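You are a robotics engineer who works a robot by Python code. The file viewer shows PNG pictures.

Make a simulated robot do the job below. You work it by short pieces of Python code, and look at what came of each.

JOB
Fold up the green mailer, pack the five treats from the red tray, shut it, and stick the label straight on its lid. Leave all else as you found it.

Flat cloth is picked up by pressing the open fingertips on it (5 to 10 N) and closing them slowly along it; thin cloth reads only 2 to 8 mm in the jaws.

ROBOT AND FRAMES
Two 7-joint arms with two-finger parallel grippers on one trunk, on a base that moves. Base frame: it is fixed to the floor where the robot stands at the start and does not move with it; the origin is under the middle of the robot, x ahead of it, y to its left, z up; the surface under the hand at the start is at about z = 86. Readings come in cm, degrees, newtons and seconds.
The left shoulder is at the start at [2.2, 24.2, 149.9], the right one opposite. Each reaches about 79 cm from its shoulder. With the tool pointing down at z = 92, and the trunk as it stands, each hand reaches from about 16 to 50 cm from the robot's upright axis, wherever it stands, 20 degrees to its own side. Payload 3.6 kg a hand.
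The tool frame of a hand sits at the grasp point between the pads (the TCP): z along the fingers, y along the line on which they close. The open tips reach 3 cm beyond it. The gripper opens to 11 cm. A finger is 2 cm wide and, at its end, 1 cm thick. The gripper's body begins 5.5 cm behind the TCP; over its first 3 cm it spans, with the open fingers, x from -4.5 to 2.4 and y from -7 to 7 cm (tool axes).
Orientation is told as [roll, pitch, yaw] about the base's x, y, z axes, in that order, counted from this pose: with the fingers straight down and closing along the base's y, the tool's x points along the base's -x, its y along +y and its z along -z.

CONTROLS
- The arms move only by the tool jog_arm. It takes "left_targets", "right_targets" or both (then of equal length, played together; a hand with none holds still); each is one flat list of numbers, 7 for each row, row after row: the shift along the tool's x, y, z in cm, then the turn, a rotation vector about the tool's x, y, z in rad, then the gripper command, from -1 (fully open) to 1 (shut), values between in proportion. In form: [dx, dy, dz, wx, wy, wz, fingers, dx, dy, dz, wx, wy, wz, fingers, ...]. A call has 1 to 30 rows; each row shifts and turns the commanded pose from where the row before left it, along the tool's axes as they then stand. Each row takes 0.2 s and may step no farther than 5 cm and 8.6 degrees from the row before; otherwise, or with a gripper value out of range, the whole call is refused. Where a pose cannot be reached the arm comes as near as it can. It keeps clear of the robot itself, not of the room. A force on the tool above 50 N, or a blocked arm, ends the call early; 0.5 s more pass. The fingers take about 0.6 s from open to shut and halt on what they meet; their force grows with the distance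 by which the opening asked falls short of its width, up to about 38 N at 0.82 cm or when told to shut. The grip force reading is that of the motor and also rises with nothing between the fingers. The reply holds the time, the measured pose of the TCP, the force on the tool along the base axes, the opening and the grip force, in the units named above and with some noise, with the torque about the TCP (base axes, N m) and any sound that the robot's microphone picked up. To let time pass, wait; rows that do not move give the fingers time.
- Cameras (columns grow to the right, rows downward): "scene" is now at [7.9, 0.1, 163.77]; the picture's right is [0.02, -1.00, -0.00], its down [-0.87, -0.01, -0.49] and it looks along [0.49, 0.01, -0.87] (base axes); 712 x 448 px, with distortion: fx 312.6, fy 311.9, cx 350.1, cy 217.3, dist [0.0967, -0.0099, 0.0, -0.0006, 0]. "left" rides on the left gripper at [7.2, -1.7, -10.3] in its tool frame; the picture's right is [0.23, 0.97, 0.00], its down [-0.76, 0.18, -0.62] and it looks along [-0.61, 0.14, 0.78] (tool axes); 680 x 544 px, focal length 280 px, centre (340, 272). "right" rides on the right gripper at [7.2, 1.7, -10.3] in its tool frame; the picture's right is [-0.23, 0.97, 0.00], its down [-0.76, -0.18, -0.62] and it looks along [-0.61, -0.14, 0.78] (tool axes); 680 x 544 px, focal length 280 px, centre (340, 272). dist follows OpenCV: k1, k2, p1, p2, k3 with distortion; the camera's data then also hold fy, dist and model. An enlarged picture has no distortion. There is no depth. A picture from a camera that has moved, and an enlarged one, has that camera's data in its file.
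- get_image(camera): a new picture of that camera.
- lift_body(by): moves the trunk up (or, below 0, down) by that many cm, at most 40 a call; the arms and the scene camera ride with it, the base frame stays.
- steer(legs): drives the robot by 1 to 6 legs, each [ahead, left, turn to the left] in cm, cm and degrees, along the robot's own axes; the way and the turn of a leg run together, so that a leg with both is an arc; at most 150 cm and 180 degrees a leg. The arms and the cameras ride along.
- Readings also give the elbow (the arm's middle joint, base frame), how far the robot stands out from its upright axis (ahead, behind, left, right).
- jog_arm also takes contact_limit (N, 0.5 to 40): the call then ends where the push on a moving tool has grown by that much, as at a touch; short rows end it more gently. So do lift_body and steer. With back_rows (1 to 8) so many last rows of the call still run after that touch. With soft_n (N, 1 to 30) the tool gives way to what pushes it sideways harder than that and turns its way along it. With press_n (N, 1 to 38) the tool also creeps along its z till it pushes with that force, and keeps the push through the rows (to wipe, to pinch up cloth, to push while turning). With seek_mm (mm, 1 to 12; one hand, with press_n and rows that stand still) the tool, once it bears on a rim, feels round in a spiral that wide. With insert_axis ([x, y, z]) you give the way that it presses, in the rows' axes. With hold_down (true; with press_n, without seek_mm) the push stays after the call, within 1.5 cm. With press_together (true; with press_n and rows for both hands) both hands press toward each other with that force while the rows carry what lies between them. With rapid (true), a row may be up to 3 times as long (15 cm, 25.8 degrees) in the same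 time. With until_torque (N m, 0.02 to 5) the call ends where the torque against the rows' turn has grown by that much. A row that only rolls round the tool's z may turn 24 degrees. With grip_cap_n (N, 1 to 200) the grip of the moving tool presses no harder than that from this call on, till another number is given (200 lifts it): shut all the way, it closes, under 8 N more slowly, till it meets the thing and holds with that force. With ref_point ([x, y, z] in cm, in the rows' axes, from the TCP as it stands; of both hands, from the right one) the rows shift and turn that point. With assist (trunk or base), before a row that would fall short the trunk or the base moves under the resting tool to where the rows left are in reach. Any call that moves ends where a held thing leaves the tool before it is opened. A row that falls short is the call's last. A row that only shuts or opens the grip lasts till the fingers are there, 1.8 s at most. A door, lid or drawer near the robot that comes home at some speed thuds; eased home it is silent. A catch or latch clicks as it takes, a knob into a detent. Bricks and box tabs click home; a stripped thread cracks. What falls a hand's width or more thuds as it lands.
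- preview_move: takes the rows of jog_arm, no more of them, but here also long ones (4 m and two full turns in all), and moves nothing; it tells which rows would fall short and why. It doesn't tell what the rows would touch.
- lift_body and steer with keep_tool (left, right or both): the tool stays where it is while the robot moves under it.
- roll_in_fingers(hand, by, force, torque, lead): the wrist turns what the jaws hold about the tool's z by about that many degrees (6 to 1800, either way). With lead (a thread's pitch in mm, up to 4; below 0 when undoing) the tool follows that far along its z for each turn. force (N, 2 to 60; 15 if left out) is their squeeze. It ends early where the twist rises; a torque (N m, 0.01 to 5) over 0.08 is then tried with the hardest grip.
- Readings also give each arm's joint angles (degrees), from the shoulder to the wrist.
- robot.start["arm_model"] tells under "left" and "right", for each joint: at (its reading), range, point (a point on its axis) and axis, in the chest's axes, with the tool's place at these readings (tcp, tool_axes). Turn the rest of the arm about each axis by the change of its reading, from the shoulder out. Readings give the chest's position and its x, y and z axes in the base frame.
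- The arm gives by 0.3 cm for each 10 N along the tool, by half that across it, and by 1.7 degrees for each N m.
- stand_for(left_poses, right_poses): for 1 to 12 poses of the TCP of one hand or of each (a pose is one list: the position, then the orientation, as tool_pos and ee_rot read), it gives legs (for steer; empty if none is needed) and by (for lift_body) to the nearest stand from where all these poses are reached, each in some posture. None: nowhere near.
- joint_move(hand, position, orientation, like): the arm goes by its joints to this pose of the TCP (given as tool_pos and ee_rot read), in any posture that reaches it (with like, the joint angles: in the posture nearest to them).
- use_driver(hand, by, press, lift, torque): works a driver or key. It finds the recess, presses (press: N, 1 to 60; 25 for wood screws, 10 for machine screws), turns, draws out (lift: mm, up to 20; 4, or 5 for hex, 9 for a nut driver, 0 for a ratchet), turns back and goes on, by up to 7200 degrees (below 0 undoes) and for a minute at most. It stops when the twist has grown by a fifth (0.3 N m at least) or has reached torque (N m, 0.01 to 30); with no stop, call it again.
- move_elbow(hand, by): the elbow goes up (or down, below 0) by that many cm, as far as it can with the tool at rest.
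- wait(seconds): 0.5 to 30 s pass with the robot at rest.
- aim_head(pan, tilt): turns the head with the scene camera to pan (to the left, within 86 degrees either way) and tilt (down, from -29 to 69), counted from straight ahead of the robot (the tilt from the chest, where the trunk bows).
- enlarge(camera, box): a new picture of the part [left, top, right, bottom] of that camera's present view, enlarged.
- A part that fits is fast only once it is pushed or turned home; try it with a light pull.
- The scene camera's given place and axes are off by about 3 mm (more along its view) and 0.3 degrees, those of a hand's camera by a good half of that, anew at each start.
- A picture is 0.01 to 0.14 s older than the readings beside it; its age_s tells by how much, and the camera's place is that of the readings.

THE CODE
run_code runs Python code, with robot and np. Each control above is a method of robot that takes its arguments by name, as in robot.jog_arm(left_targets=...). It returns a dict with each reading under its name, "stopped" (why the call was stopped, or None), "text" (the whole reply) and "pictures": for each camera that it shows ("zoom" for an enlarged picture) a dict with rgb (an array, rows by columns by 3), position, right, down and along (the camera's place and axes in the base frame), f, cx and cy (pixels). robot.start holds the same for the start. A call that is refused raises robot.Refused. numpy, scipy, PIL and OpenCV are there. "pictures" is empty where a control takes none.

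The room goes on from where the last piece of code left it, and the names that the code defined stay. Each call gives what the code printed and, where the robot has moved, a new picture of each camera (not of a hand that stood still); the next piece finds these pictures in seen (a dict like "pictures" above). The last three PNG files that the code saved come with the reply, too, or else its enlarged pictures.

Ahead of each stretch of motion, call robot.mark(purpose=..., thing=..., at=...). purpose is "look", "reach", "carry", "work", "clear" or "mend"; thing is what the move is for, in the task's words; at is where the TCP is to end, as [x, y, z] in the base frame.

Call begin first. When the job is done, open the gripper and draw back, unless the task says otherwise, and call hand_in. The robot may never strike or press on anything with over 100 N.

Request:
begin()

```text
The code runs in /workdir/runs/start0.
clock: 0.0
left_tool_pos: [37.5, 17.04, 109.74]
left_ee_rot: [0.0, 0.0, 0.0]
left_force: [0.5, 0.1, 1.1]
left_wrist_torque: [-0.01, 0.01, 0.02]
left_opening: 11.01
left_grip_force: 0.1
left_joint angles: [9.8, -5.6, -8.3, 103.6, 57.8, -150.5, 69.6]
left_elbow: [10.59, 20.69, 119.74]
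right_tool_pos: [38.26, -15.01, 105.39]
right_ee_rot: [0.1, 0.1, 0.0]
right_force: [-0.1, -0.2, 1.0]
right_wrist_torque: [0.0, 0.01, 0.01]
right_opening: 10.98
right_grip_force: 0.1
right_joint angles: [65.9, 31.7, -105.3, 94.0, -136.5, 76.6, -130.8]
right_elbow: [27.59, -38.02, 137.43]
trunk travel left (down, up): [-61.2, 15.1]
robot x, y, heading: [0.06, 0.23, -0.1]
stands out: [44.3, 27.4, 30.0, 45.3]
chest position: [0.28, -0.01, 149.96]
chest axes: [[1.0, 0.0, -0.0061], [0.0, 1.0, 0.0001], [0.0061, -0.0001, 1.0]]
head pan, tilt: [1.0, 60.7]
at 0 s; pictures: scene, right, left
```

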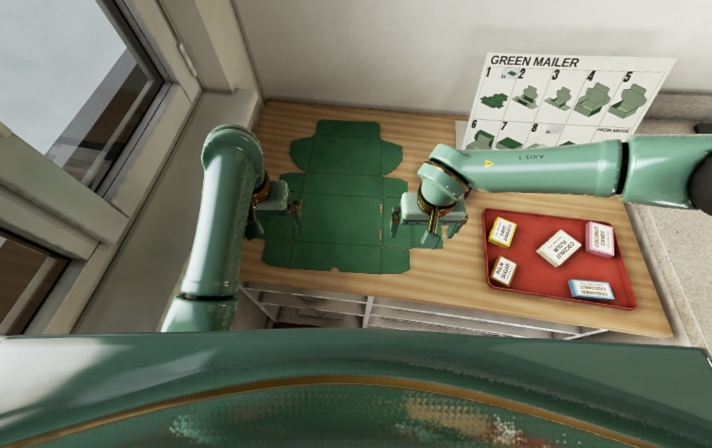

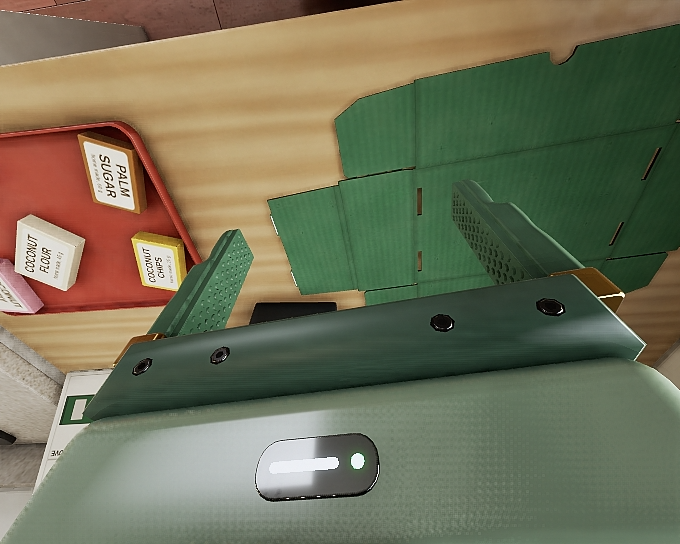

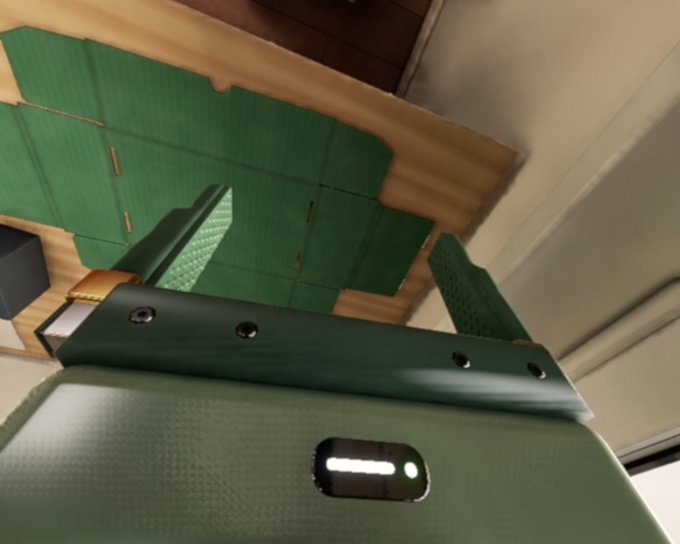

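```python
import numpy as np, cv2
from PIL import Image
print(robot.start.keys())
for k,v in robot.start['pictures'].items():
    print(k,{a:(b if a!='rgb' else b.shape) for a,b in v.items()})
print(robot.start['arm_model'])
r=robot.enlarge(camera='scene',box=[450,40,690,190]); Image.fromarray(r['pictures']['zoom']['rgb']).save('a.png')
print({a:(b if a!='rgb' else b.shape) for a,b in r['pictures']['zoom'].items()})
r=robot.enlarge(camera='scene',box=[220,105,480,290]); Image.fromarray(r['pictures']['zoom']['rgb']).save('b.png')
r=robot.enlarge(camera='scene',box=[460,190,680,330]); Image.fromarray(r['pictures']['zoom']['rgb']).save('c.png')
```

```text
dict_keys(['stopped', 'text', 'clock', 'left_tool_pos', 'left_ee_rot', 'left_force', 'left_wrist_torque', 'left_opening', 'left_grip_force', 'left_joint angles', 'left_elbow', 'right_tool_pos', 'right_ee_rot', 'right_force', 'right_wrist_torque', 'right_opening', 'right_grip_force', 'right_joint angles', 'right_elbow', 'trunk travel left (down, up)', 'robot x, y, heading', 'stands out', 'chest position', 'chest axes', 'head pan, tilt', 'pictures', 'arm_model'])
scene {'position': array([7.9000e+00, 1.0000e-01, 1.6377e+02]), 'right': array([ 1.670e-02, -9.999e-01, -1.000e-04]), 'down': array([-0.8725, -0.0146, -0.4884]), 'along': array([ 0.4884,  0.0082, -0.8726]), 'f': 312.6, 'cx': 350.1, 'cy': 217.3, 'fy': 311.9, 'dist': array([ 0.0967, -0.0099,  0.    , -0.0006,  0.    ]), 'model': 'radial', 'age_s': 0.023, 'rgb': (448, 712, 3)}
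right {'position': array([ 31.19, -13.25, 115.6 ]), 'right': array([2.272e-01, 9.738e-01, 7.000e-04]), 'down': array([ 0.7613, -0.1781,  0.6235]), 'along': array([ 0.6072, -0.1411, -0.7819]), 'f': 279.6, 'cx': 340.0, 'cy': 272.0, 'age_s': 0.044, 'rgb': (544, 680, 3)}
left {'position': array([ 30.22,  15.34, 119.97]), 'right': array([-0.228 ,  0.9736, -0.    ]), 'down': array([0.7615, 0.1783, 0.6231]), 'along': array([ 0.6067,  0.1421, -0.7821]), 'f': 279.6, 'cx': 340.0, 'cy': 272.0, 'age_s': 0.03, 'rgb': (544, 680, 3)}
{'left': {'at': [9.82, -5.57, -8.26, 103.58, 57.82, -150.54, 69.56], 'range': [[-66.0, 170.0], [-23.0, 147.0], [-147.0, 147.0], [2.0, 144.0], [-164.0, 164.0], [-164.0, 164.0], [-172.0, 172.0]], 'point': [[1.95, 17.38, 0.02], [1.95, 24.18, 0.02], [3.54, 23.27, -9.15], [10.09, 20.73, -30.04], [19.58, 19.29, -28.93], [37.32, 17.01, -20.94], [37.35, 17.01, -26.44]], 'axis': [[0.0, -1.0, 0.0001], [0.9853, 0.0, 0.1709], [-0.1701, 0.0971, 0.9806], [-0.158, -0.985, 0.0701], [-0.9055, 0.1162, -0.4081], [-0.8144, -0.3024, 0.4953], [-0.0059, 0.0, 1.0]], 'slides': [False, False, False, False, False, False, False], 'tcp': [37.43, 17.01, -39.94], 'tool_axes': [[-1.0, 0.0, -0.0059], [0.0, 1.0, 0.0], [0.0059, 0.0, -1.0]]}, 'right': {'at': [65.93, 31.68, -105.26, 93.96, -136.47, 76.63, -130.8], 'range': [[-66.0, 170.0], [-23.0, 147.0], [-147.0, 147.0], [2.0, 144.0], [-164.0, 164.0], [-164.0, 164.0], [-172.0, 172.0]], 'point': [[1.95, -17.36, 0.03], [1.95, -24.16, 0.03], [9.22, -29.08, -3.22], [27.23, -38.16, -12.1], [32.33, -31.64, -17.08], [38.23, -14.89, -25.35], [38.26, -14.89, -30.85]], 'axis': [[0.0, -1.0, 0.0001], [-0.4075, 0.0, -0.9132], [0.7771, -0.5253, -0.3468], [0.5194, 0.2241, 0.8246], [0.3009, 0.8552, -0.4219], [-0.6526, 0.5658, -0.504], [0.0057, -0.0002, -1.0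]], 'slides': [False, False, False, False, False, False, False], 'tcp': [38.34, -14.89, -44.35], 'tool_axes': [[-1.0, 0.0001, -0.0057], [0.0001, 1.0, -0.0002], [0.0057, -0.0002, -1.0]]}}
{'position': array([7.9000e+00, 1.0000e-01, 1.6377e+02]), 'right': array([ 1.670e-02, -9.999e-01, -1.000e-04]), 'down': array([-0.8725, -0.0146, -0.4884]), 'along': array([ 0.4884,  0.0082, -0.8726]), 'f': 959.4, 'cx': -272.6, 'cy': 526.3, 'age_s': 0.023, 'rgb': (449, 712, 3)}
at 0 s; pictures: a.png, b.png, c.png
```

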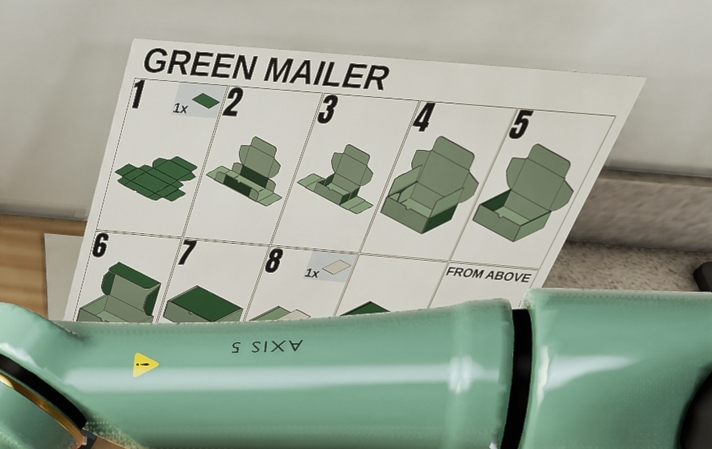

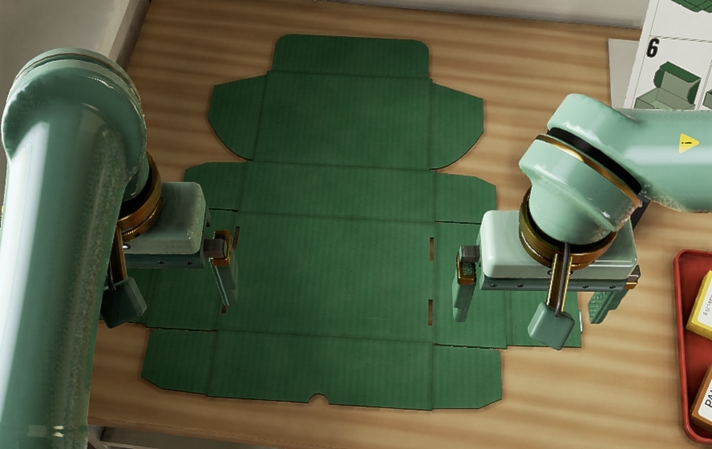

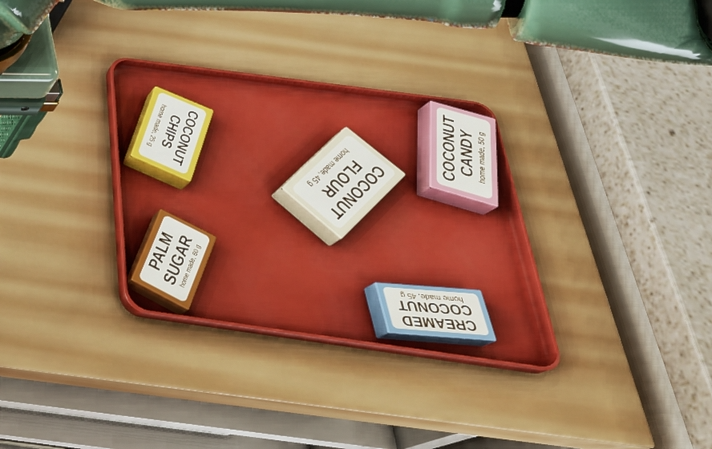

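```python
def zoom(cam,box,name=None):
    r=robot.enlarge(camera=cam,box=box); p=r['pictures']['zoom']
    if name: Image.fromarray(p['rgb']).save(name)
    return p
zoom('scene',[475,62,555,122],'a.png')
zoom('scene',[535,62,615,122],'b.png')
zoom('scene',[580,66,660,126],'c.png')
```

```text
at 0 s; pictures: a.png, b.png, c.png
```

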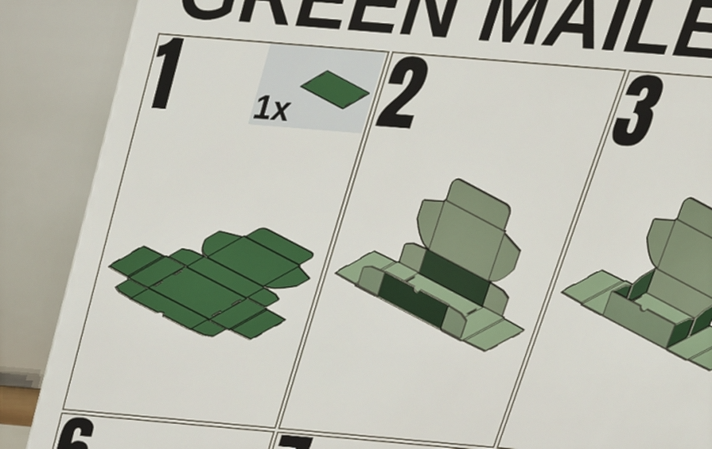

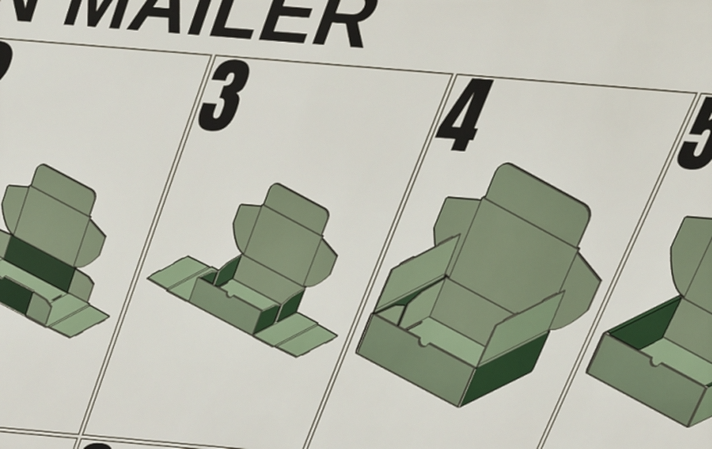

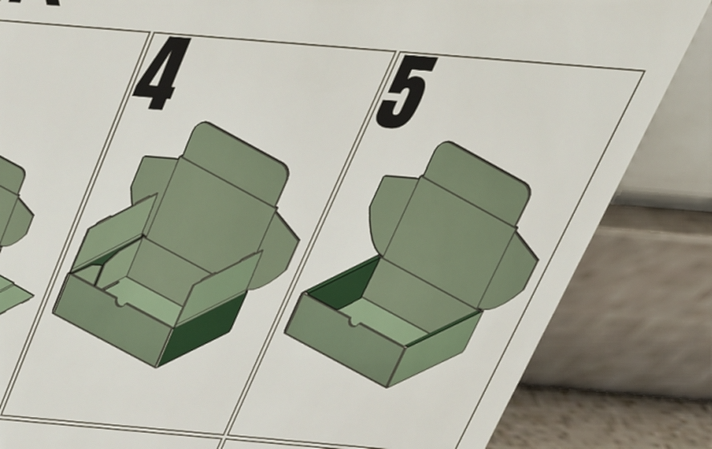

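```python
from scipy.spatial.transform import Rotation as Rot
def proj(p,X):
    X=np.asarray(X,float); d=X-p['position']
    x=d@p['right']; y=d@p['down']; z=d@p['along']
    x=x/z; y=y/z
    if 'dist' in p and p['dist'] is not None:
        k1,k2,p1,p2,k3=p['dist']; r2=x*x+y*y; s=1+k1*r2+k2*r2*r2+k3*r2**3
        x,y=x*s+2*p1*x*y+p2*(r2+2*x*x), y*s+p1*(r2+2*y*y)+2*p2*x*y
    return np.stack([p['cx']+p['f']*x,p['cy']+p.get('fy',p['f'])*y],-1)
def ray(p,u,v):
    if 'dist' in p and p['dist'] is not None:
        K=np.array([[p['f'],0,p['cx']],[0,p.get('fy',p['f']),p['cy']],[0,0,1]])
        x,y=cv2.undistortPoints(np.array([[[u,v]]],float),K,np.array(p['dist'],float))[0,0]
    else:
        x=(u-p['cx'])/p['f']; y=(v-p['cy'])/p['f']
    d=p['along']+x*p['right']+y*p['down']
    return np.array(p['position'],float),d/np.linalg.norm(d)
def onplane(p,u,v,z=None,ax=2):
    o,d=ray(p,u,v); return o+d*(z-o[ax])/d[ax]
def tri(*obs):
    A=np.zeros((3,3)); b=np.zeros(3); rs=[]
    for p,u,v in obs:
        o,d=ray(p,u,v); M=np.eye(3)-np.outer(d,d); A+=M; b+=M@o; rs.append((o,M))
    X=np.linalg.solve(A,b)
    return X.round(2),[round(float(np.linalg.norm(M@(X-o))),2) for o,M in rs]
def topview(p,z,x0,x1,y0,y1,s=14,grid=5):
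    H=int((x1-x0)*s); W=int((y1-y0)*s)
    xs=x1-(np.arange(H)+0.5)/s; ys=y1-(np.arange(W)+0.5)/s
    X=np.stack([*np.meshgrid(xs,ys,indexing='ij'),np.full((H,W),z)],-1)
    uv=proj(p,X).astype(np.float32)
    im=cv2.remap(p['rgb'],uv[...,0],uv[...,1],cv2.INTER_CUBIC)
    if grid:
        for x in np.arange(np.ceil(x0/grid)*grid,x1,grid):
            r=int((x1-x)*s); cv2.line(im,(0,r),(8,r),(255,255,0),1); cv2.putText(im,'%g'%x,(9,r+4),0,0.4,(255,255,0),1)
            for y in np.arange(np.ceil(y0/grid)*grid,y1,grid):
                cv2.circle(im,(int((y1-y)*s),r),1,(255,255,0),-1)
        for y in np.arange(np.ceil(y0/grid)*grid,y1,grid):
            c=int((y1-y)*s); cv2.putText(im,'%g'%y,(c-8,12),0,0.4,(255,255,0),1)
    return im
def save(im,n): Image.fromarray(im).save(n)
S0=robot.start['pictures']
zs=zoom('scene',[220,105,480,290])
save(topview(zs,86,28,90,-28,32),'a.png')
save(topview(S0['right'],86,28,70,-28,32),'b.png')
save(topview(S0['left'],86,28,70,-28,32),'c.png')
```

```text
at 0 s; pictures: a.png, b.png, c.png
```

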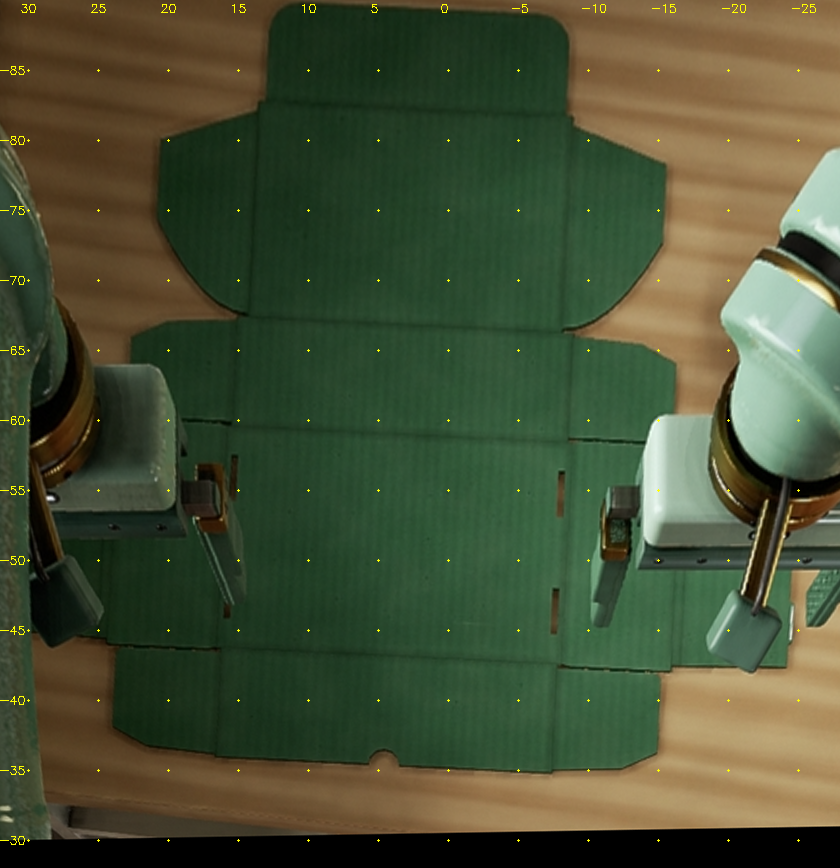

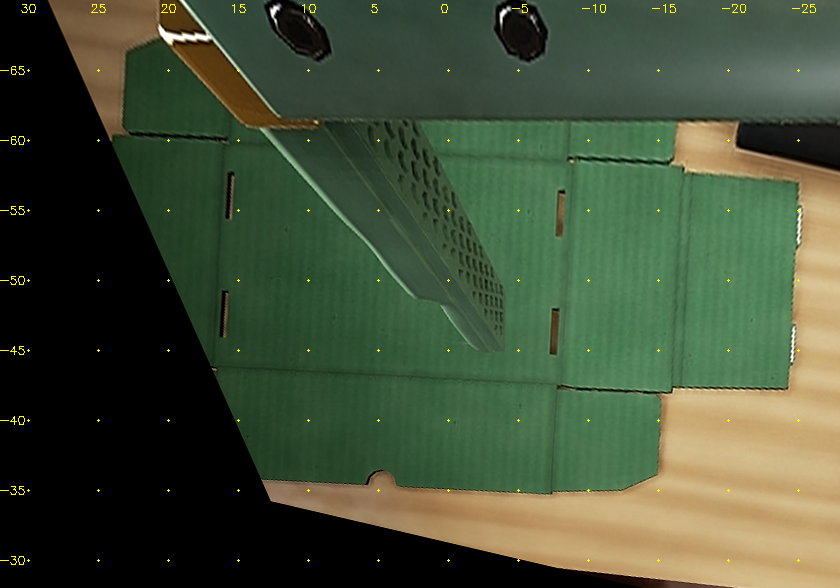

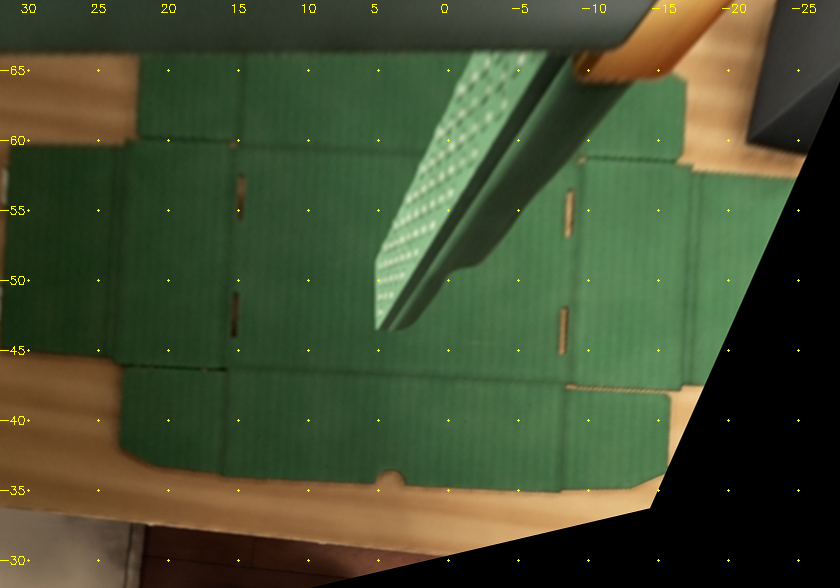

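```python
zr1=zoom('right',[250,170,430,314],'a.png')
zr2=zoom('right',[320,40,600,264],'b.png')
zl1=zoom('left',[290,130,470,310],'c.png')
```

```text
at 0 s; pictures: a.png, b.png, c.png
```

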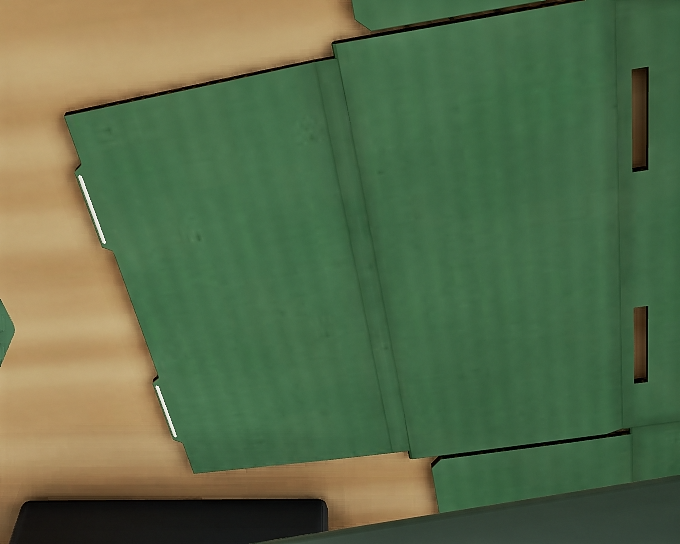

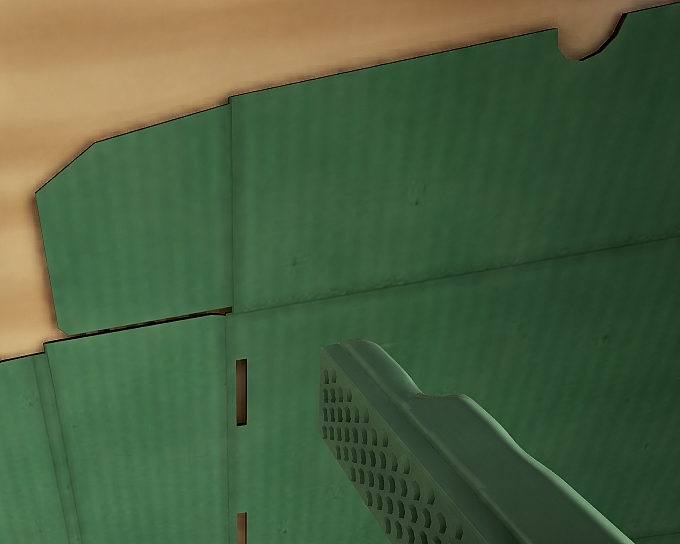

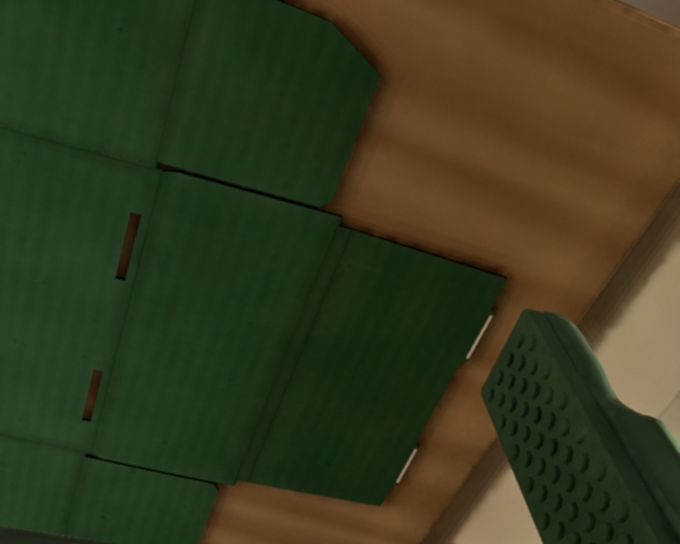

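```python
zs1=zoom('scene',[330,215,450,290],'a.png')
zs2=zoom('scene',[235,215,355,290],'b.png')
zl2=zoom('left',[0,20,260,228],'c.png')
```

```text
at 0 s; pictures: a.png, b.png, c.png
```

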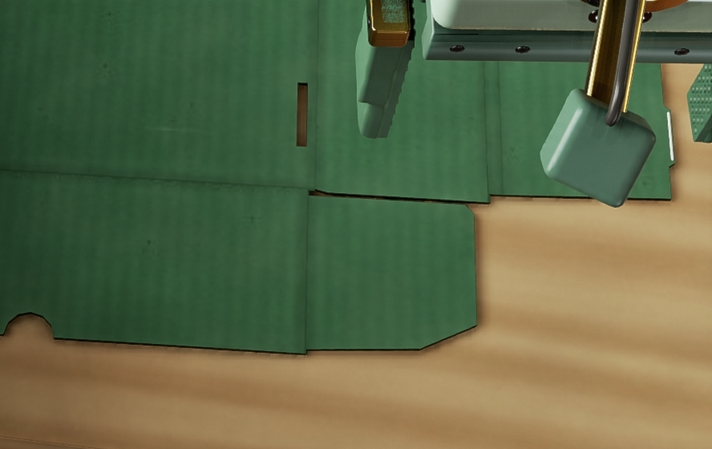

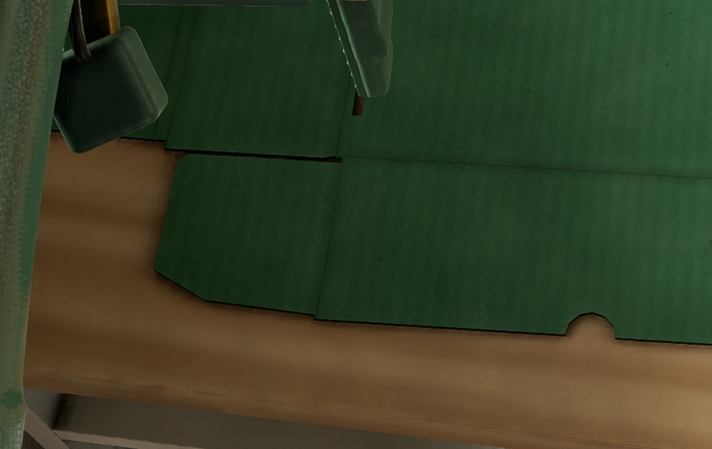

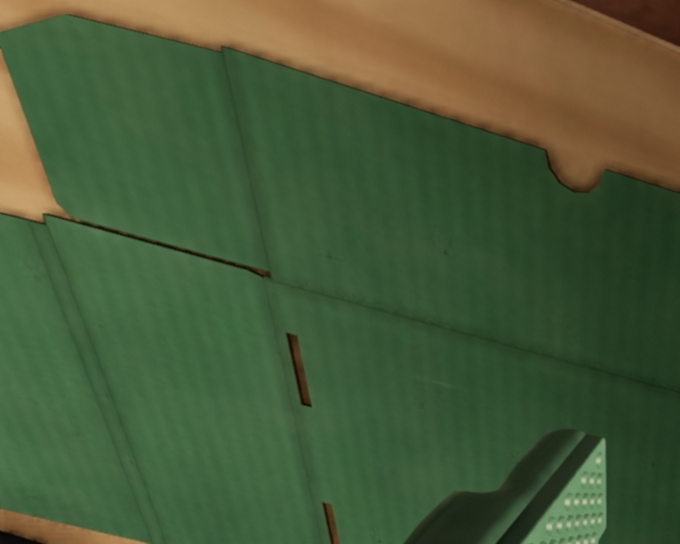

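```python
print('FR wall corner',tri((zs1,306,352),(zr2,229,97),(zl2,222,47)))
print('notch R',tri((zs1,54,337),(zr2,558,29),(zl2,547,150)))
print('notch L',tri((zs2,566,333),(zr2,626,13),(zl2,605,170)))
print('ear R chamfer',tri((zs1,420,348),(zr2,96,143),(zl2,68,15)))
print('ear R chamfer2',tri((zs1,476,325),(zr2,36,193)))
print('base FR',tri((zs1,309,190),(zr2,232,312),(zl2,270,277)))
print('slot FR',tri((zs1,297,146),(zr2,247,359),(zl2,298,335)))
print('slot FR b',tri((zs1,297,83),(zr2,246,425),(zl2,311,406)))
print('side R outer corner',tri((zs1,489,202),(zr2,44,343),(zl2,44,215),(zr1,332,44)))
print('inner R corner',tri((zs1,670,198),(zr1,65,116)))
print('base FL',tri((zs2,342,159),(zl1,158,166)))
print('side L outer corner',tri((zs2,165,148),(zl1,342,217)))
print('ear L chamfer',tri((zs2,155,270),(zl1,379,74)))
```

```text
FR wall corner (array([34.67, -7.49, 86.65]), [0.09, 0.03, 0.09])
notch R (array([35.21,  3.38, 86.59]), [0.1, 0.05, 0.06])
notch L (array([35.33,  5.5 , 86.6 ]), [0.08, 0.01, 0.08])
ear R chamfer (array([ 34.95, -12.35,  86.67]), [0.09, 0.02, 0.08])
ear R chamfer2 (array([ 36.09, -14.89,  86.28]), [0.02, 0.02])
base FR (array([42.21, -7.86, 86.75]), [0.09, 0.04, 0.07])
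slot FR (array([44.4 , -7.36, 86.73]), [0.08, 0.03, 0.06])
slot FR b (array([47.58, -7.53, 86.79]), [0.13, 0.08, 0.05])
side R outer corner (array([ 41.78, -15.89,  86.7 ]), [0.07, 0.05, 0.13, 0.04])
inner R corner (array([ 42.08, -23.99,  86.63]), [0.01, 0.01])
base FL (array([43.06, 15.9 , 87.32]), [0.07, 0.07])
side L outer corner (array([42.82, 23.37, 88.8 ]), [0.14, 0.14])
ear L chamfer (array([37.99, 23.59, 86.39]), [0.17, 0.17])
at 0 s; pictures: none, as the robot has not moved
```

```python
zf1=zoom('right',[435,165,555,261],'a.png')
zf2=zoom('right',[160,215,280,311],'b.png')
zall=zoom('scene',[180,60,712,395])
save(topview(zall,86.5,20,105,-90,55,s=7,grid=10),'c.png')
```

```text
at 0 s; pictures: a.png, b.png, c.png
```

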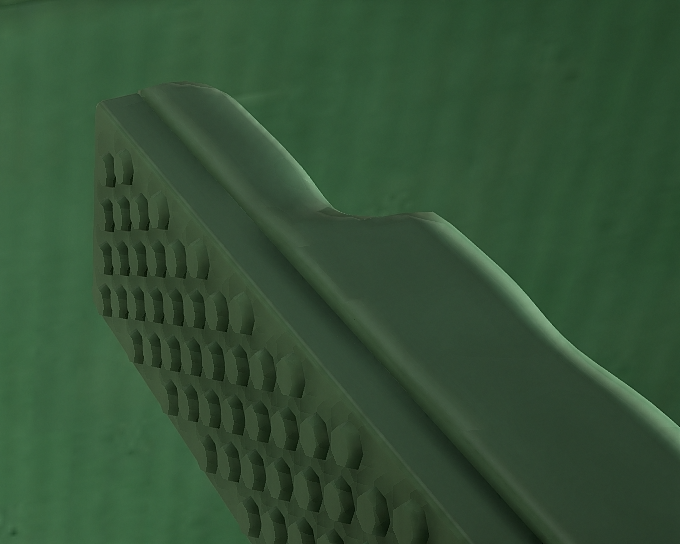

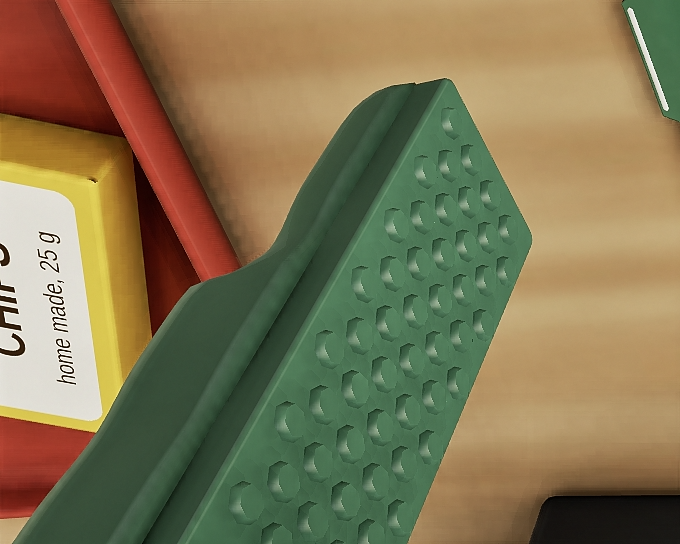

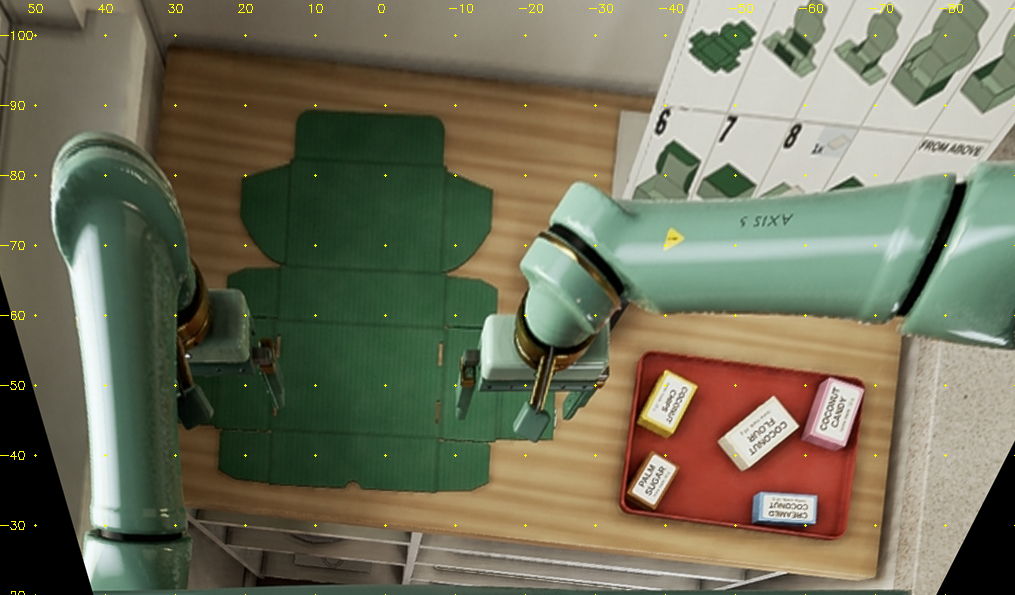

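```python
L0=S0['left']; R0=S0['right']; SC0=S0['scene']
for uv in [(517,152),(470,235),(420,310)]: print('tab left',onplane(L0,*uv,86.5).round(1))
zl3=zoom('left',[330,0,680,420],'a.png')
zs3=zoom('scene',[100,40,330,340],'b.png')
zl4=zoom('left',[0,200,180,380],'c.png')
print(onplane(zr1,22,501,86.5),onplane(zr1,326,499,86.5))
```

```text
tab left [34.5 37.1 86.5]
tab left [45.7 37.5 86.5]
tab left [61.2 36.7 86.5]
[ 56.55463072 -31.74878367  86.5       ] [ 59.12319046 -20.30020519  86.5       ]
at 0 s; pictures: a.png, b.png, c.png
```

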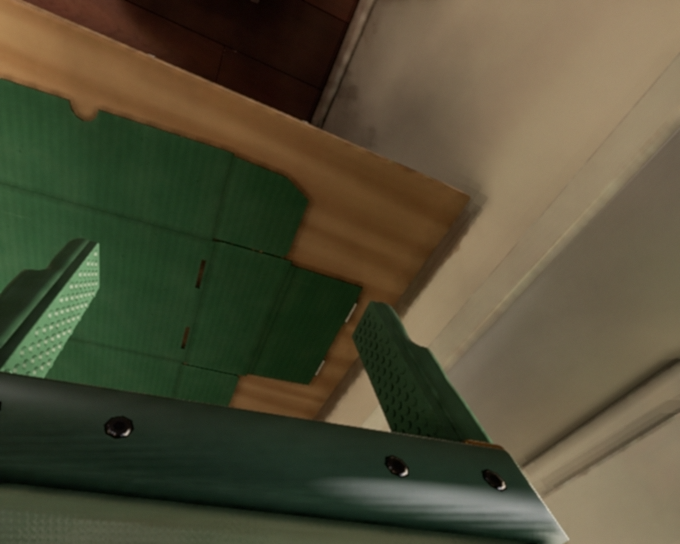

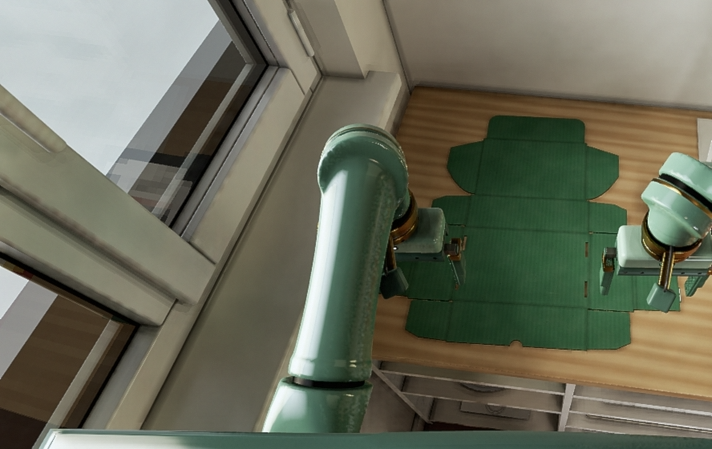

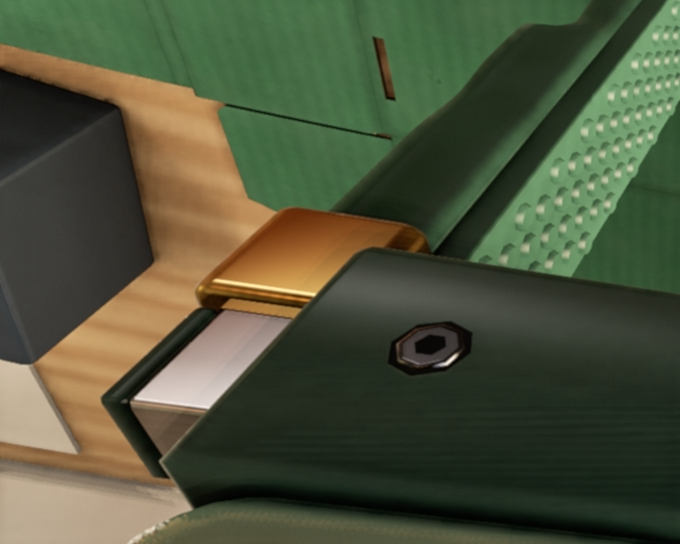

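```python
def plane_of(p,a,b):
    o,d1=ray(p,*a); _,d2=ray(p,*b); n=np.cross(d1,d2); return o,n/np.linalg.norm(n)
def line2(p1,a1,b1,p2,a2,b2):
    o,n=plane_of(p1,a1,b1); out=[]
    for uv in (a2,b2):
        o2,d=ray(p2,*uv); out.append((o2+d*((o-o2)@n)/(d@n)).round(1))
    return out
# heights at which a line seen by the left camera would lie, for horizontal lines
for z in (90,95,100,105,110):
    print(z,'scene sill edge',onplane(zs3,401,73,z).round(1),onplane(zs3,264,428,z).round(1),'| scene sill back',onplane(zs3,325,78,z).round(1),onplane(zs3,110,430,z).round(1))
    print('   left a',onplane(zl3,680,128,z).round(1),onplane(zl3,420,392,z).round(1),'left b',onplane(zl3,680,58,z).round(1),onplane(zl3,440,325,z).round(1),'left c',onplane(zl3,680,358,z).round(1),onplane(zl3,530,468,z).round(1))
print('block',onplane(zl4,120,105,86.5).round(1),onplane(zl4,155,260,86.5).round(1),onplane(zl4,0,72,86.5).round(1))
for z in (90,92,94,96,98): print(z,onplane(zl4,32,362,z).round(1),onplane(zl4,118,108,z).round(1),onplane(zl4,0,183,z).round(1))
im=zl3['rgb'].astype(float); save(np.clip((im-60)*2.2,0,255).astype(np.uint8),'a.png')
zs4=zoom('scene',[150,60,290,200],'b.png')
```

```text
90 scene sill edge [98.5 33.2 90. ] [20.6 41.2 90. ] | scene sill back [96.6 50.1 90. ] [19.9 63.9 90. ]
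   left a [26.6 46.5 90. ] [54.4 42.5 90. ] left b [23.5 42.8 90. ] [45.5 39.5 90. ] left c [43.5 66.9 90. ] [64.5 65.7 90. ]
95 scene sill edge [92.4 30.9 95. ] [19.7 38.4 95. ] | scene sill back [90.6 46.7 95. ] [19.1 59.6 95. ]
   left a [27.2 41.3 95. ] [50.4 38.  95. ] left b [24.6 38.2 95. ] [43.  35.4 95. ] left c [41.3 58.3 95. ] [58.8 57.3 95. ]
100 scene sill edge [ 86.2  28.7 100. ] [ 18.9  35.6 100. ] | scene sill back [ 84.5  43.3 100. ] [ 18.3  55.3 100. ]
   left a [ 27.8  36.1 100. ] [ 46.4  33.4 100. ] left b [ 25.7  33.6 100. ] [ 40.4  31.4 100. ] left c [ 39.   49.7 100. ] [ 53.1  48.9 100. ]
105 scene sill edge [ 80.1  26.4 105. ] [ 18.   32.8 105. ] | scene sill back [ 78.5  39.9 105. ] [ 17.5  50.9 105. ]
   left a [ 28.4  30.9 105. ] [ 42.3  28.9 105. ] left b [ 26.9  29.1 105. ] [ 37.9  27.4 105. ] left c [ 36.8  41.1 105. ] [ 47.3  40.5 105. ]
110 scene sill edge [ 73.9  24.2 110. ] [ 17.1  30.1 110. ] | scene sill back [ 72.5  36.5 110. ] [ 16.7  46.6 110. ]
   left a [ 29.   25.7 110. ] [ 38.3  24.4 110. ] left b [ 28.   24.5 110. ] [ 35.3  23.4 110. ] left c [ 34.6  32.5 110. ] [ 41.6  32.1 110. ]
block [ 59.2 -20.5  86.5] [ 69.5 -22.7  86.5] [ 58.5 -25.   86.5]
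90 [ 74.8 -27.9  90. ] [ 56.4 -16.9  90. ] [ 61.9 -23.6  90. ]
92 [ 71.8 -25.   92. ] [ 54.6 -14.8  92. ] [ 59.8 -21.   92. ]
94 [ 68.9 -22.1  94. ] [ 52.9 -12.6  94. ] [ 57.6 -18.4  94. ]
96 [ 65.9 -19.2  96. ] [ 51.1 -10.5  96. ] [ 55.5 -15.8  96. ]
98 [ 62.9 -16.3  98. ] [49.4 -8.3 98. ] [ 53.4 -13.2  98. ]
at 0 s; pictures: a.png, b.png
```

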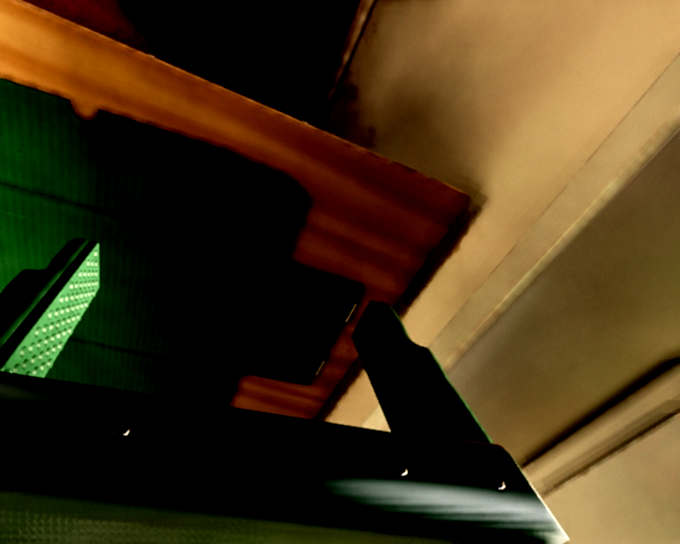

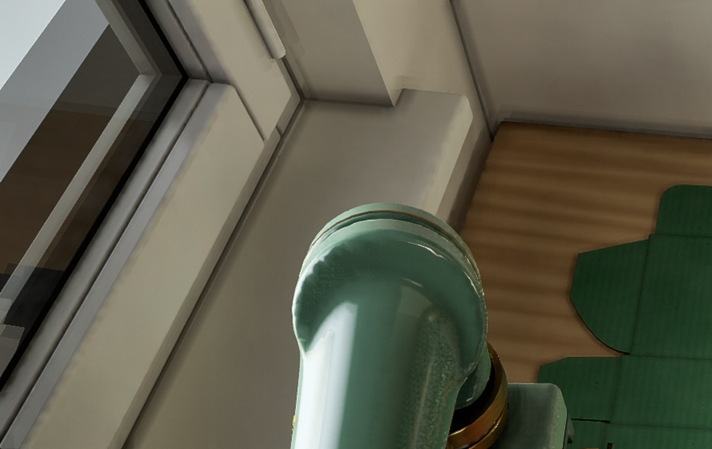

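```python
R00=np.diag([-1.,1.,-1.])
def RPY(r,p,y): return Rot.from_euler('xyz',[r,p,y],degrees=True).as_matrix()@R00
def toRPY(R): return Rot.from_matrix(R@R00.T).as_euler('xyz',degrees=True)
def Rax(ax,deg): 
    ax=np.asarray(ax,float); return Rot.from_rotvec(ax/np.linalg.norm(ax)*np.radians(deg)).as_matrix()
def G(op): return float(np.clip(1-2*op/11.0,-1,1))
last=robot.start
def meas(h,r=None):
    r=r or last
    return np.array(r[h+'_tool_pos'],float),RPY(*r[h+'_ee_rot'])
CMD={h:[*meas(h),-1.0] for h in ('left','right')}
from scipy.spatial.transform import Slerp
def interp(p0,R0_,g0,p1,R1,g1,n):
    rv=Rot.from_matrix(R0_.T@R1).as_rotvec()
    return [(p0+(p1-p0)*k/n,R0_@Rot.from_rotvec(rv*k/n).as_matrix(),g0+(g1-g0)*k/n) for k in range(1,n+1)]
def dens(h,wps,step=4.0,ang=8.0,start=None):
    p,R,g=start or CMD[h]; out=[]
    for w in wps:
        p1=np.asarray(w[0],float); R1=w[1] if w[1] is not None else R; g1=w[2] if w[2] is not None else g
        st=w[3] if len(w)>3 else step
        a=np.degrees(np.linalg.norm(Rot.from_matrix(R.T@R1).as_rotvec()))
        n=max(1,int(np.ceil(max(np.linalg.norm(p1-p)/st,a/ang)-1e-6)))
        out+=interp(p,R,g,p1,R1,g1,n); p,R,g=p1,R1,g1
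    return out
def rows(h,path,start=None):
    p,R,g=start or CMD[h]; out=[]
    for p1,R1,g1 in path:
        out+=[*(R.T@(p1-p)),*Rot.from_matrix(R.T@R1).as_rotvec(),float(np.clip(g1,-1,1))]; p,R=p1,R1
    return [float(v) for v in out]
def show(r,hs=('left','right')):
    print('t',r['clock'],'stopped:',r['stopped'])
    for h in hs: print(' ',h,r[h+'_tool_pos'],r[h+'_ee_rot'],'F',r[h+'_force'],'T',r[h+'_wrist_torque'],'op',r[h+'_opening'],'gf',r[h+'_grip_force'],'elb',r[h+'_elbow'])
    known=('clock','left_','right_','trunk travel','robot x','stands out','chest','head pan')
    for l in r['text'].split('\n'):
        if not l.startswith(known) and l.strip(): print('  >',l)
def sync(h):
    CMD[h][0],CMD[h][1]=meas(h)
def play(L=None,R=None,quiet=False,**kw):
    global last
    P={'left':L,'right':R}; P={h:list(v) for h,v in P.items() if v}
    n=max(len(v) for v in P.values())
    for h in P: P[h]+= [P[h][-1]]*(n-len(P[h]))
    for i in range(0,n,30):
        a={h+'_targets':rows(h,P[h][i:i+30]) for h in P}
        r=robot.jog_arm(**a,**kw); last=r
        for h in P: CMD[h]=list(P[h][i:i+30][-1])
        if not quiet or r['stopped']: show(r,P.keys())
        if r['stopped'] or 'press_n' in kw or 'soft_n' in kw:
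            for h in P: sync(h)
        if r['stopped']: break
    return r
def prev(L=None,R=None):
    P={'left':L,'right':R}; P={h:list(v) for h,v in P.items() if v}
    n=max(len(v) for v in P.values())
    for h in P: P[h]+= [P[h][-1]]*(n-len(P[h]))
    if n>30:
        idx=np.unique(np.linspace(0,n-1,30).round().astype(int)); P={h:[v[i] for i in idx] for h,v in P.items()}
    r=robot.preview_move(**{h+'_targets':rows(h,P[h]) for h in P}); print(r['text']); return r
for pose in ([65,-10,89.6,0,0,0],[62,-10,89.6,0,0,0],[62,-10,89.6,0,-15,0],[58,-10,89.6,0,0,0],[52,-10,89.6,0,0,0]):
    print(pose,robot.stand_for(right_poses=[pose])['text'])
prev(L=[(np.array([51.5,9,89.7]),RPY(0,0,0),0)])
print(RPY(0,-15,0)[:,2],RPY(15,0,0)[:,2])
```

```text
[65, -10, 89.6, 0, 0, 0] legs: [[7.5, 7.5, 0.0]]
by: -40.0
[62, -10, 89.6, 0, 0, 0] legs: [[0.0, 0.0, 15.0]]
by: -40.0
[62, -10, 89.6, 0, -15, 0] legs: []
by: -50.0
[58, -10, 89.6, 0, 0, 0] legs: []
by: -50.0
[52, -10, 89.6, 0, 0, 0] legs: []
by: -30.0
left hand would fall short: row 1 (row 1: the arm is stretched; short by 6.0 cm and 0.0 degrees; the last pose is in reach with the trunk moved by -20.0 cm; with assist the robot looks for a place from which the rows are in reach)
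[ 0.25881905  0.         -0.96592583] [ 0.          0.25881905 -0.96592583]
at 0 s; pictures: scene
```

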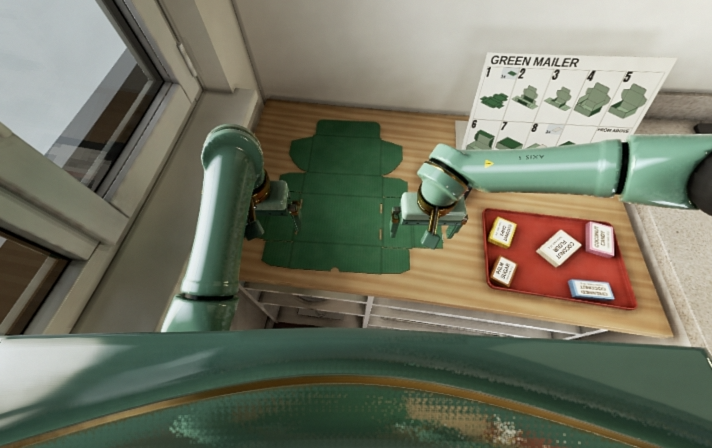

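```python
AM=robot.start['arm_model']
from scipy.optimize import least_squares
def fk(h,q,cp,cR):
    m=AM[h]; R=np.eye(3); t=np.zeros(3); pts=[]
    for i in range(7):
        p=np.array(m['point'][i]); pts.append(R@p+t)
        Ri=Rax(m['axis'][i],q[i]-m['at'][i]); t=t+R@(p-Ri@p); R=R@Ri
    tcp=R@np.array(m['tcp'])+t; T=R@np.array(m['tool_axes']).T
    return cp+cR@tcp,cR@T,[cp+cR@p for p in pts]
def chest(r=None):
    r=r or last
    return np.array(r['chest position'],float),np.array(r['chest axes'],float).T
for h in ('left','right'):
    p,T,pts=fk(h,last[h+'_joint angles'],*chest()); print(p.round(2),T.round(2).tolist(),pts[3].round(1))
def ik(h,p,R,q0,cp,cR,w=0.003):
    lo,hi=np.array(AM[h]['range']).T; q0=np.clip(np.array(q0,float),lo+.1,hi-.1)
    def f(q):
        a,T,_=fk(h,q,cp,cR); return np.r_[a-p,20*Rot.from_matrix(T@R.T).as_rotvec(),w*(q-q0)]
    s=least_squares(f,q0,bounds=(lo,hi),max_nfev=60); e=f(s.x)
    return s.x,np.linalg.norm(e[:3]),np.degrees(np.linalg.norm(e[3:6])/20)
cp,cR=chest()
for dz in (-20,-28):
  c=cp+[0,0,dz]; print('trunk',dz)
  for h,pose in (('left',[50,9,89.7,0,0,0]),('left',[40,9,89.7,0,0,0]),('left',[36,6,89.7,0,-30,0]),('right',[62,-10,89.6,0,-15,0]),('right',[62,-10,89.6,0,-25,0]),('right',[58,-10,89.6,0,0,0]),('right',[30,-5,89.6,0,0,90]),('right',[30,-5,89.6,0,0,-90]),('right',[26,-5,88,0,-40,0])):
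    q,e,ea=ik(h,np.array(pose[:3],float),RPY(*pose[3:]),last[h+'_joint angles'],c,cR)
    print(' ',h,pose,q.round(0),round(e,1),round(ea,1),'elbow',fk(h,q,c,cR)[2][3].round(0))
```

```text
[ 37.46  16.96 109.8 ] [[-1.0, -0.0, 0.0], [-0.0, 1.0, -0.0], [-0.0, -0.0, -1.0]] [ 10.2  20.7 119.9]
[ 38.31 -14.91 105.34] [[-1.0, -0.0, -0.0], [-0.0, 1.0, -0.0], [0.0, -0.0, -1.0]] [ 27.4 -38.2 137.7]
trunk -20
  left [50, 9, 89.7, 0, 0, 0] [  37.   -8.  -18.   62.   47. -123.   63.] 0.0 0.0 elbow [ 23.  19. 107.]
  left [40, 9, 89.7, 0, 0, 0] [  16.  -10.  -17.   92.   51. -143.   74.] 0.0 0.0 elbow [ 13.  18. 101.]
  left [36, 6, 89.7, 0, -30, 0] [   5.    7.  -43.  112.   21. -107.   76.] 0.0 0.0 elbow [ 7. 26. 99.]
  right [62, -10, 89.6, 0, -15, 0] [  69.   -7.  -98.   13. -114.   63. -172.] 0.3 0.7 elbow [ 31. -17. 119.]
  right [62, -10, 89.6, 0, -25, 0] [  69.    5.  -98.   40. -133.   57. -147.] 0.0 0.0 elbow [ 31. -24. 118.]
  right [58, -10, 89.6, 0, 0, 0] [  75.   -3. -119.   25.  -92.   73. -172.] 0.8 2.5 elbow [ 32. -20. 120.]
  right [30, -5, 89.6, 0, 0, 90] [  96.    1. -141.  108. -115.   47. -172.] 0.0 0.0 elbow [ 34. -23. 131.]
  right [30, -5, 89.6, 0, 0, -90] [  50.   23.  -87.  108. -164.  109.  -40.] 0.0 0.0 elbow [ 25. -33. 111.]
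  right [26, -5, 88, 0, -40, 0] [  88.  -20. -147.  117. -164.   93.  -47.] 1.6 7.4 elbow [ 31. -12. 127.]
trunk -28
  left [50, 9, 89.7, 0, 0, 0] [  39.  -14.  -10.   73.   55. -148.   75.] 0.0 0.0 elbow [ 23.  16. 100.]
  left [40, 9, 89.7, 0, 0, 0] [  17.  -23.   -8.  101.   52. -164.   78.] 0.8 2.7 elbow [13. 12. 96.]
  left [36, 6, 89.7, 0, -30, 0] [   7.    0.  -39.  122.   32. -129.   80.] 0.0 0.0 elbow [ 8. 23. 91.]
  right [62, -10, 89.6, 0, -15, 0] [  78.    5.  -95.   40. -125.   76. -162.] 0.0 0.0 elbow [ 33. -24. 115.]
  right [62, -10, 89.6, 0, -25, 0] [  78.   12.  -98.   56. -134.   68. -145.] 0.0 0.0 elbow [ 33. -28. 115.]
  right [58, -10, 89.6, 0, 0, 0] [  83.    2. -112.   35. -100.   85. -172.] 0.0 0.2 elbow [ 33. -22. 117.]
  right [30, -5, 89.6, 0, 0, 90] [ 117.   -6. -145.  118.  -93.   33. -172.] 0.1 0.3 elbow [ 31. -19. 134.]
  right [30, -5, 89.6, 0, 0, -90] [  60.   23.  -85.  117. -158.  118.  -39.] 0.0 0.0 elbow [ 28. -34. 107.]
  right [26, -5, 88, 0, -40, 0] [ 104.  -23. -144.  132. -164.   93.  -36.] 0.2 1.5 elbow [ 30. -10. 126.]
at 0 s; pictures: none, as the robot has not moved
```

```python
import itertools
def boxpts(lo,hi,d=0.7):
    ax=[np.linspace(l,h,max(2,int(np.ceil((h-l)/d))+1)) for l,h in zip(lo,hi)]
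    P=np.array(list(itertools.product(*ax)))
    m=np.zeros(len(P),bool)
    for i in range(3): m|=np.isclose(P[:,i],lo[i])|np.isclose(P[:,i],hi[i])
    return P[m]
def gboxes(h,op):
    s=-1 if h=='left' else 1
    B={'f+':([-1,op/2,0.5],[1,op/2+1,3]),'f-':([-1,-op/2-1,0.5],[1,-op/2,3]),
       'u+':([-1,op/2,-5.5],[1,op/2+1.5,0.5]),'u-':([-1,-op/2-1.5,-5.5],[1,-op/2,0.5]),
       'b1':([-4.5,-7,-8.5],[2.4,7,-5.5]),'b2':([-4.5,-6,-11.5],[2.6,6,-8.5]),
       'w':([-4.3,-4.3,-23],[4.3,4.3,-11.5]),'cam':([5.3,s*1.7-2.4,-14],[10.5,s*1.7+2.4,-8.6])}
    return B
def drawbox(im,p,T,o,lo,hi,col=(255,0,0)):
    C=np.array(list(itertools.product(*zip(lo,hi)))); uv=proj(p,C@T.T+o)
    for i in range(8):
        for j in range(i+1,8):
            if bin(i^j).count('1')==1: cv2.line(im,tuple(uv[i].round().astype(int).tolist()),tuple(uv[j].round().astype(int).tolist()),col,1,cv2.LINE_AA)
for h,box,n in (('right',[375,135,535,260],'a.png'),('left',[190,115,350,260],'b.png')):
    z=zoom('scene',box); im=z['rgb'].copy(); o,T=meas(h)
    for k,(lo,hi) in gboxes(h,11).items(): drawbox(im,z,T,o,lo,hi)
    save(im,n)
```

```text
at 0 s; pictures: a.png, b.png
```

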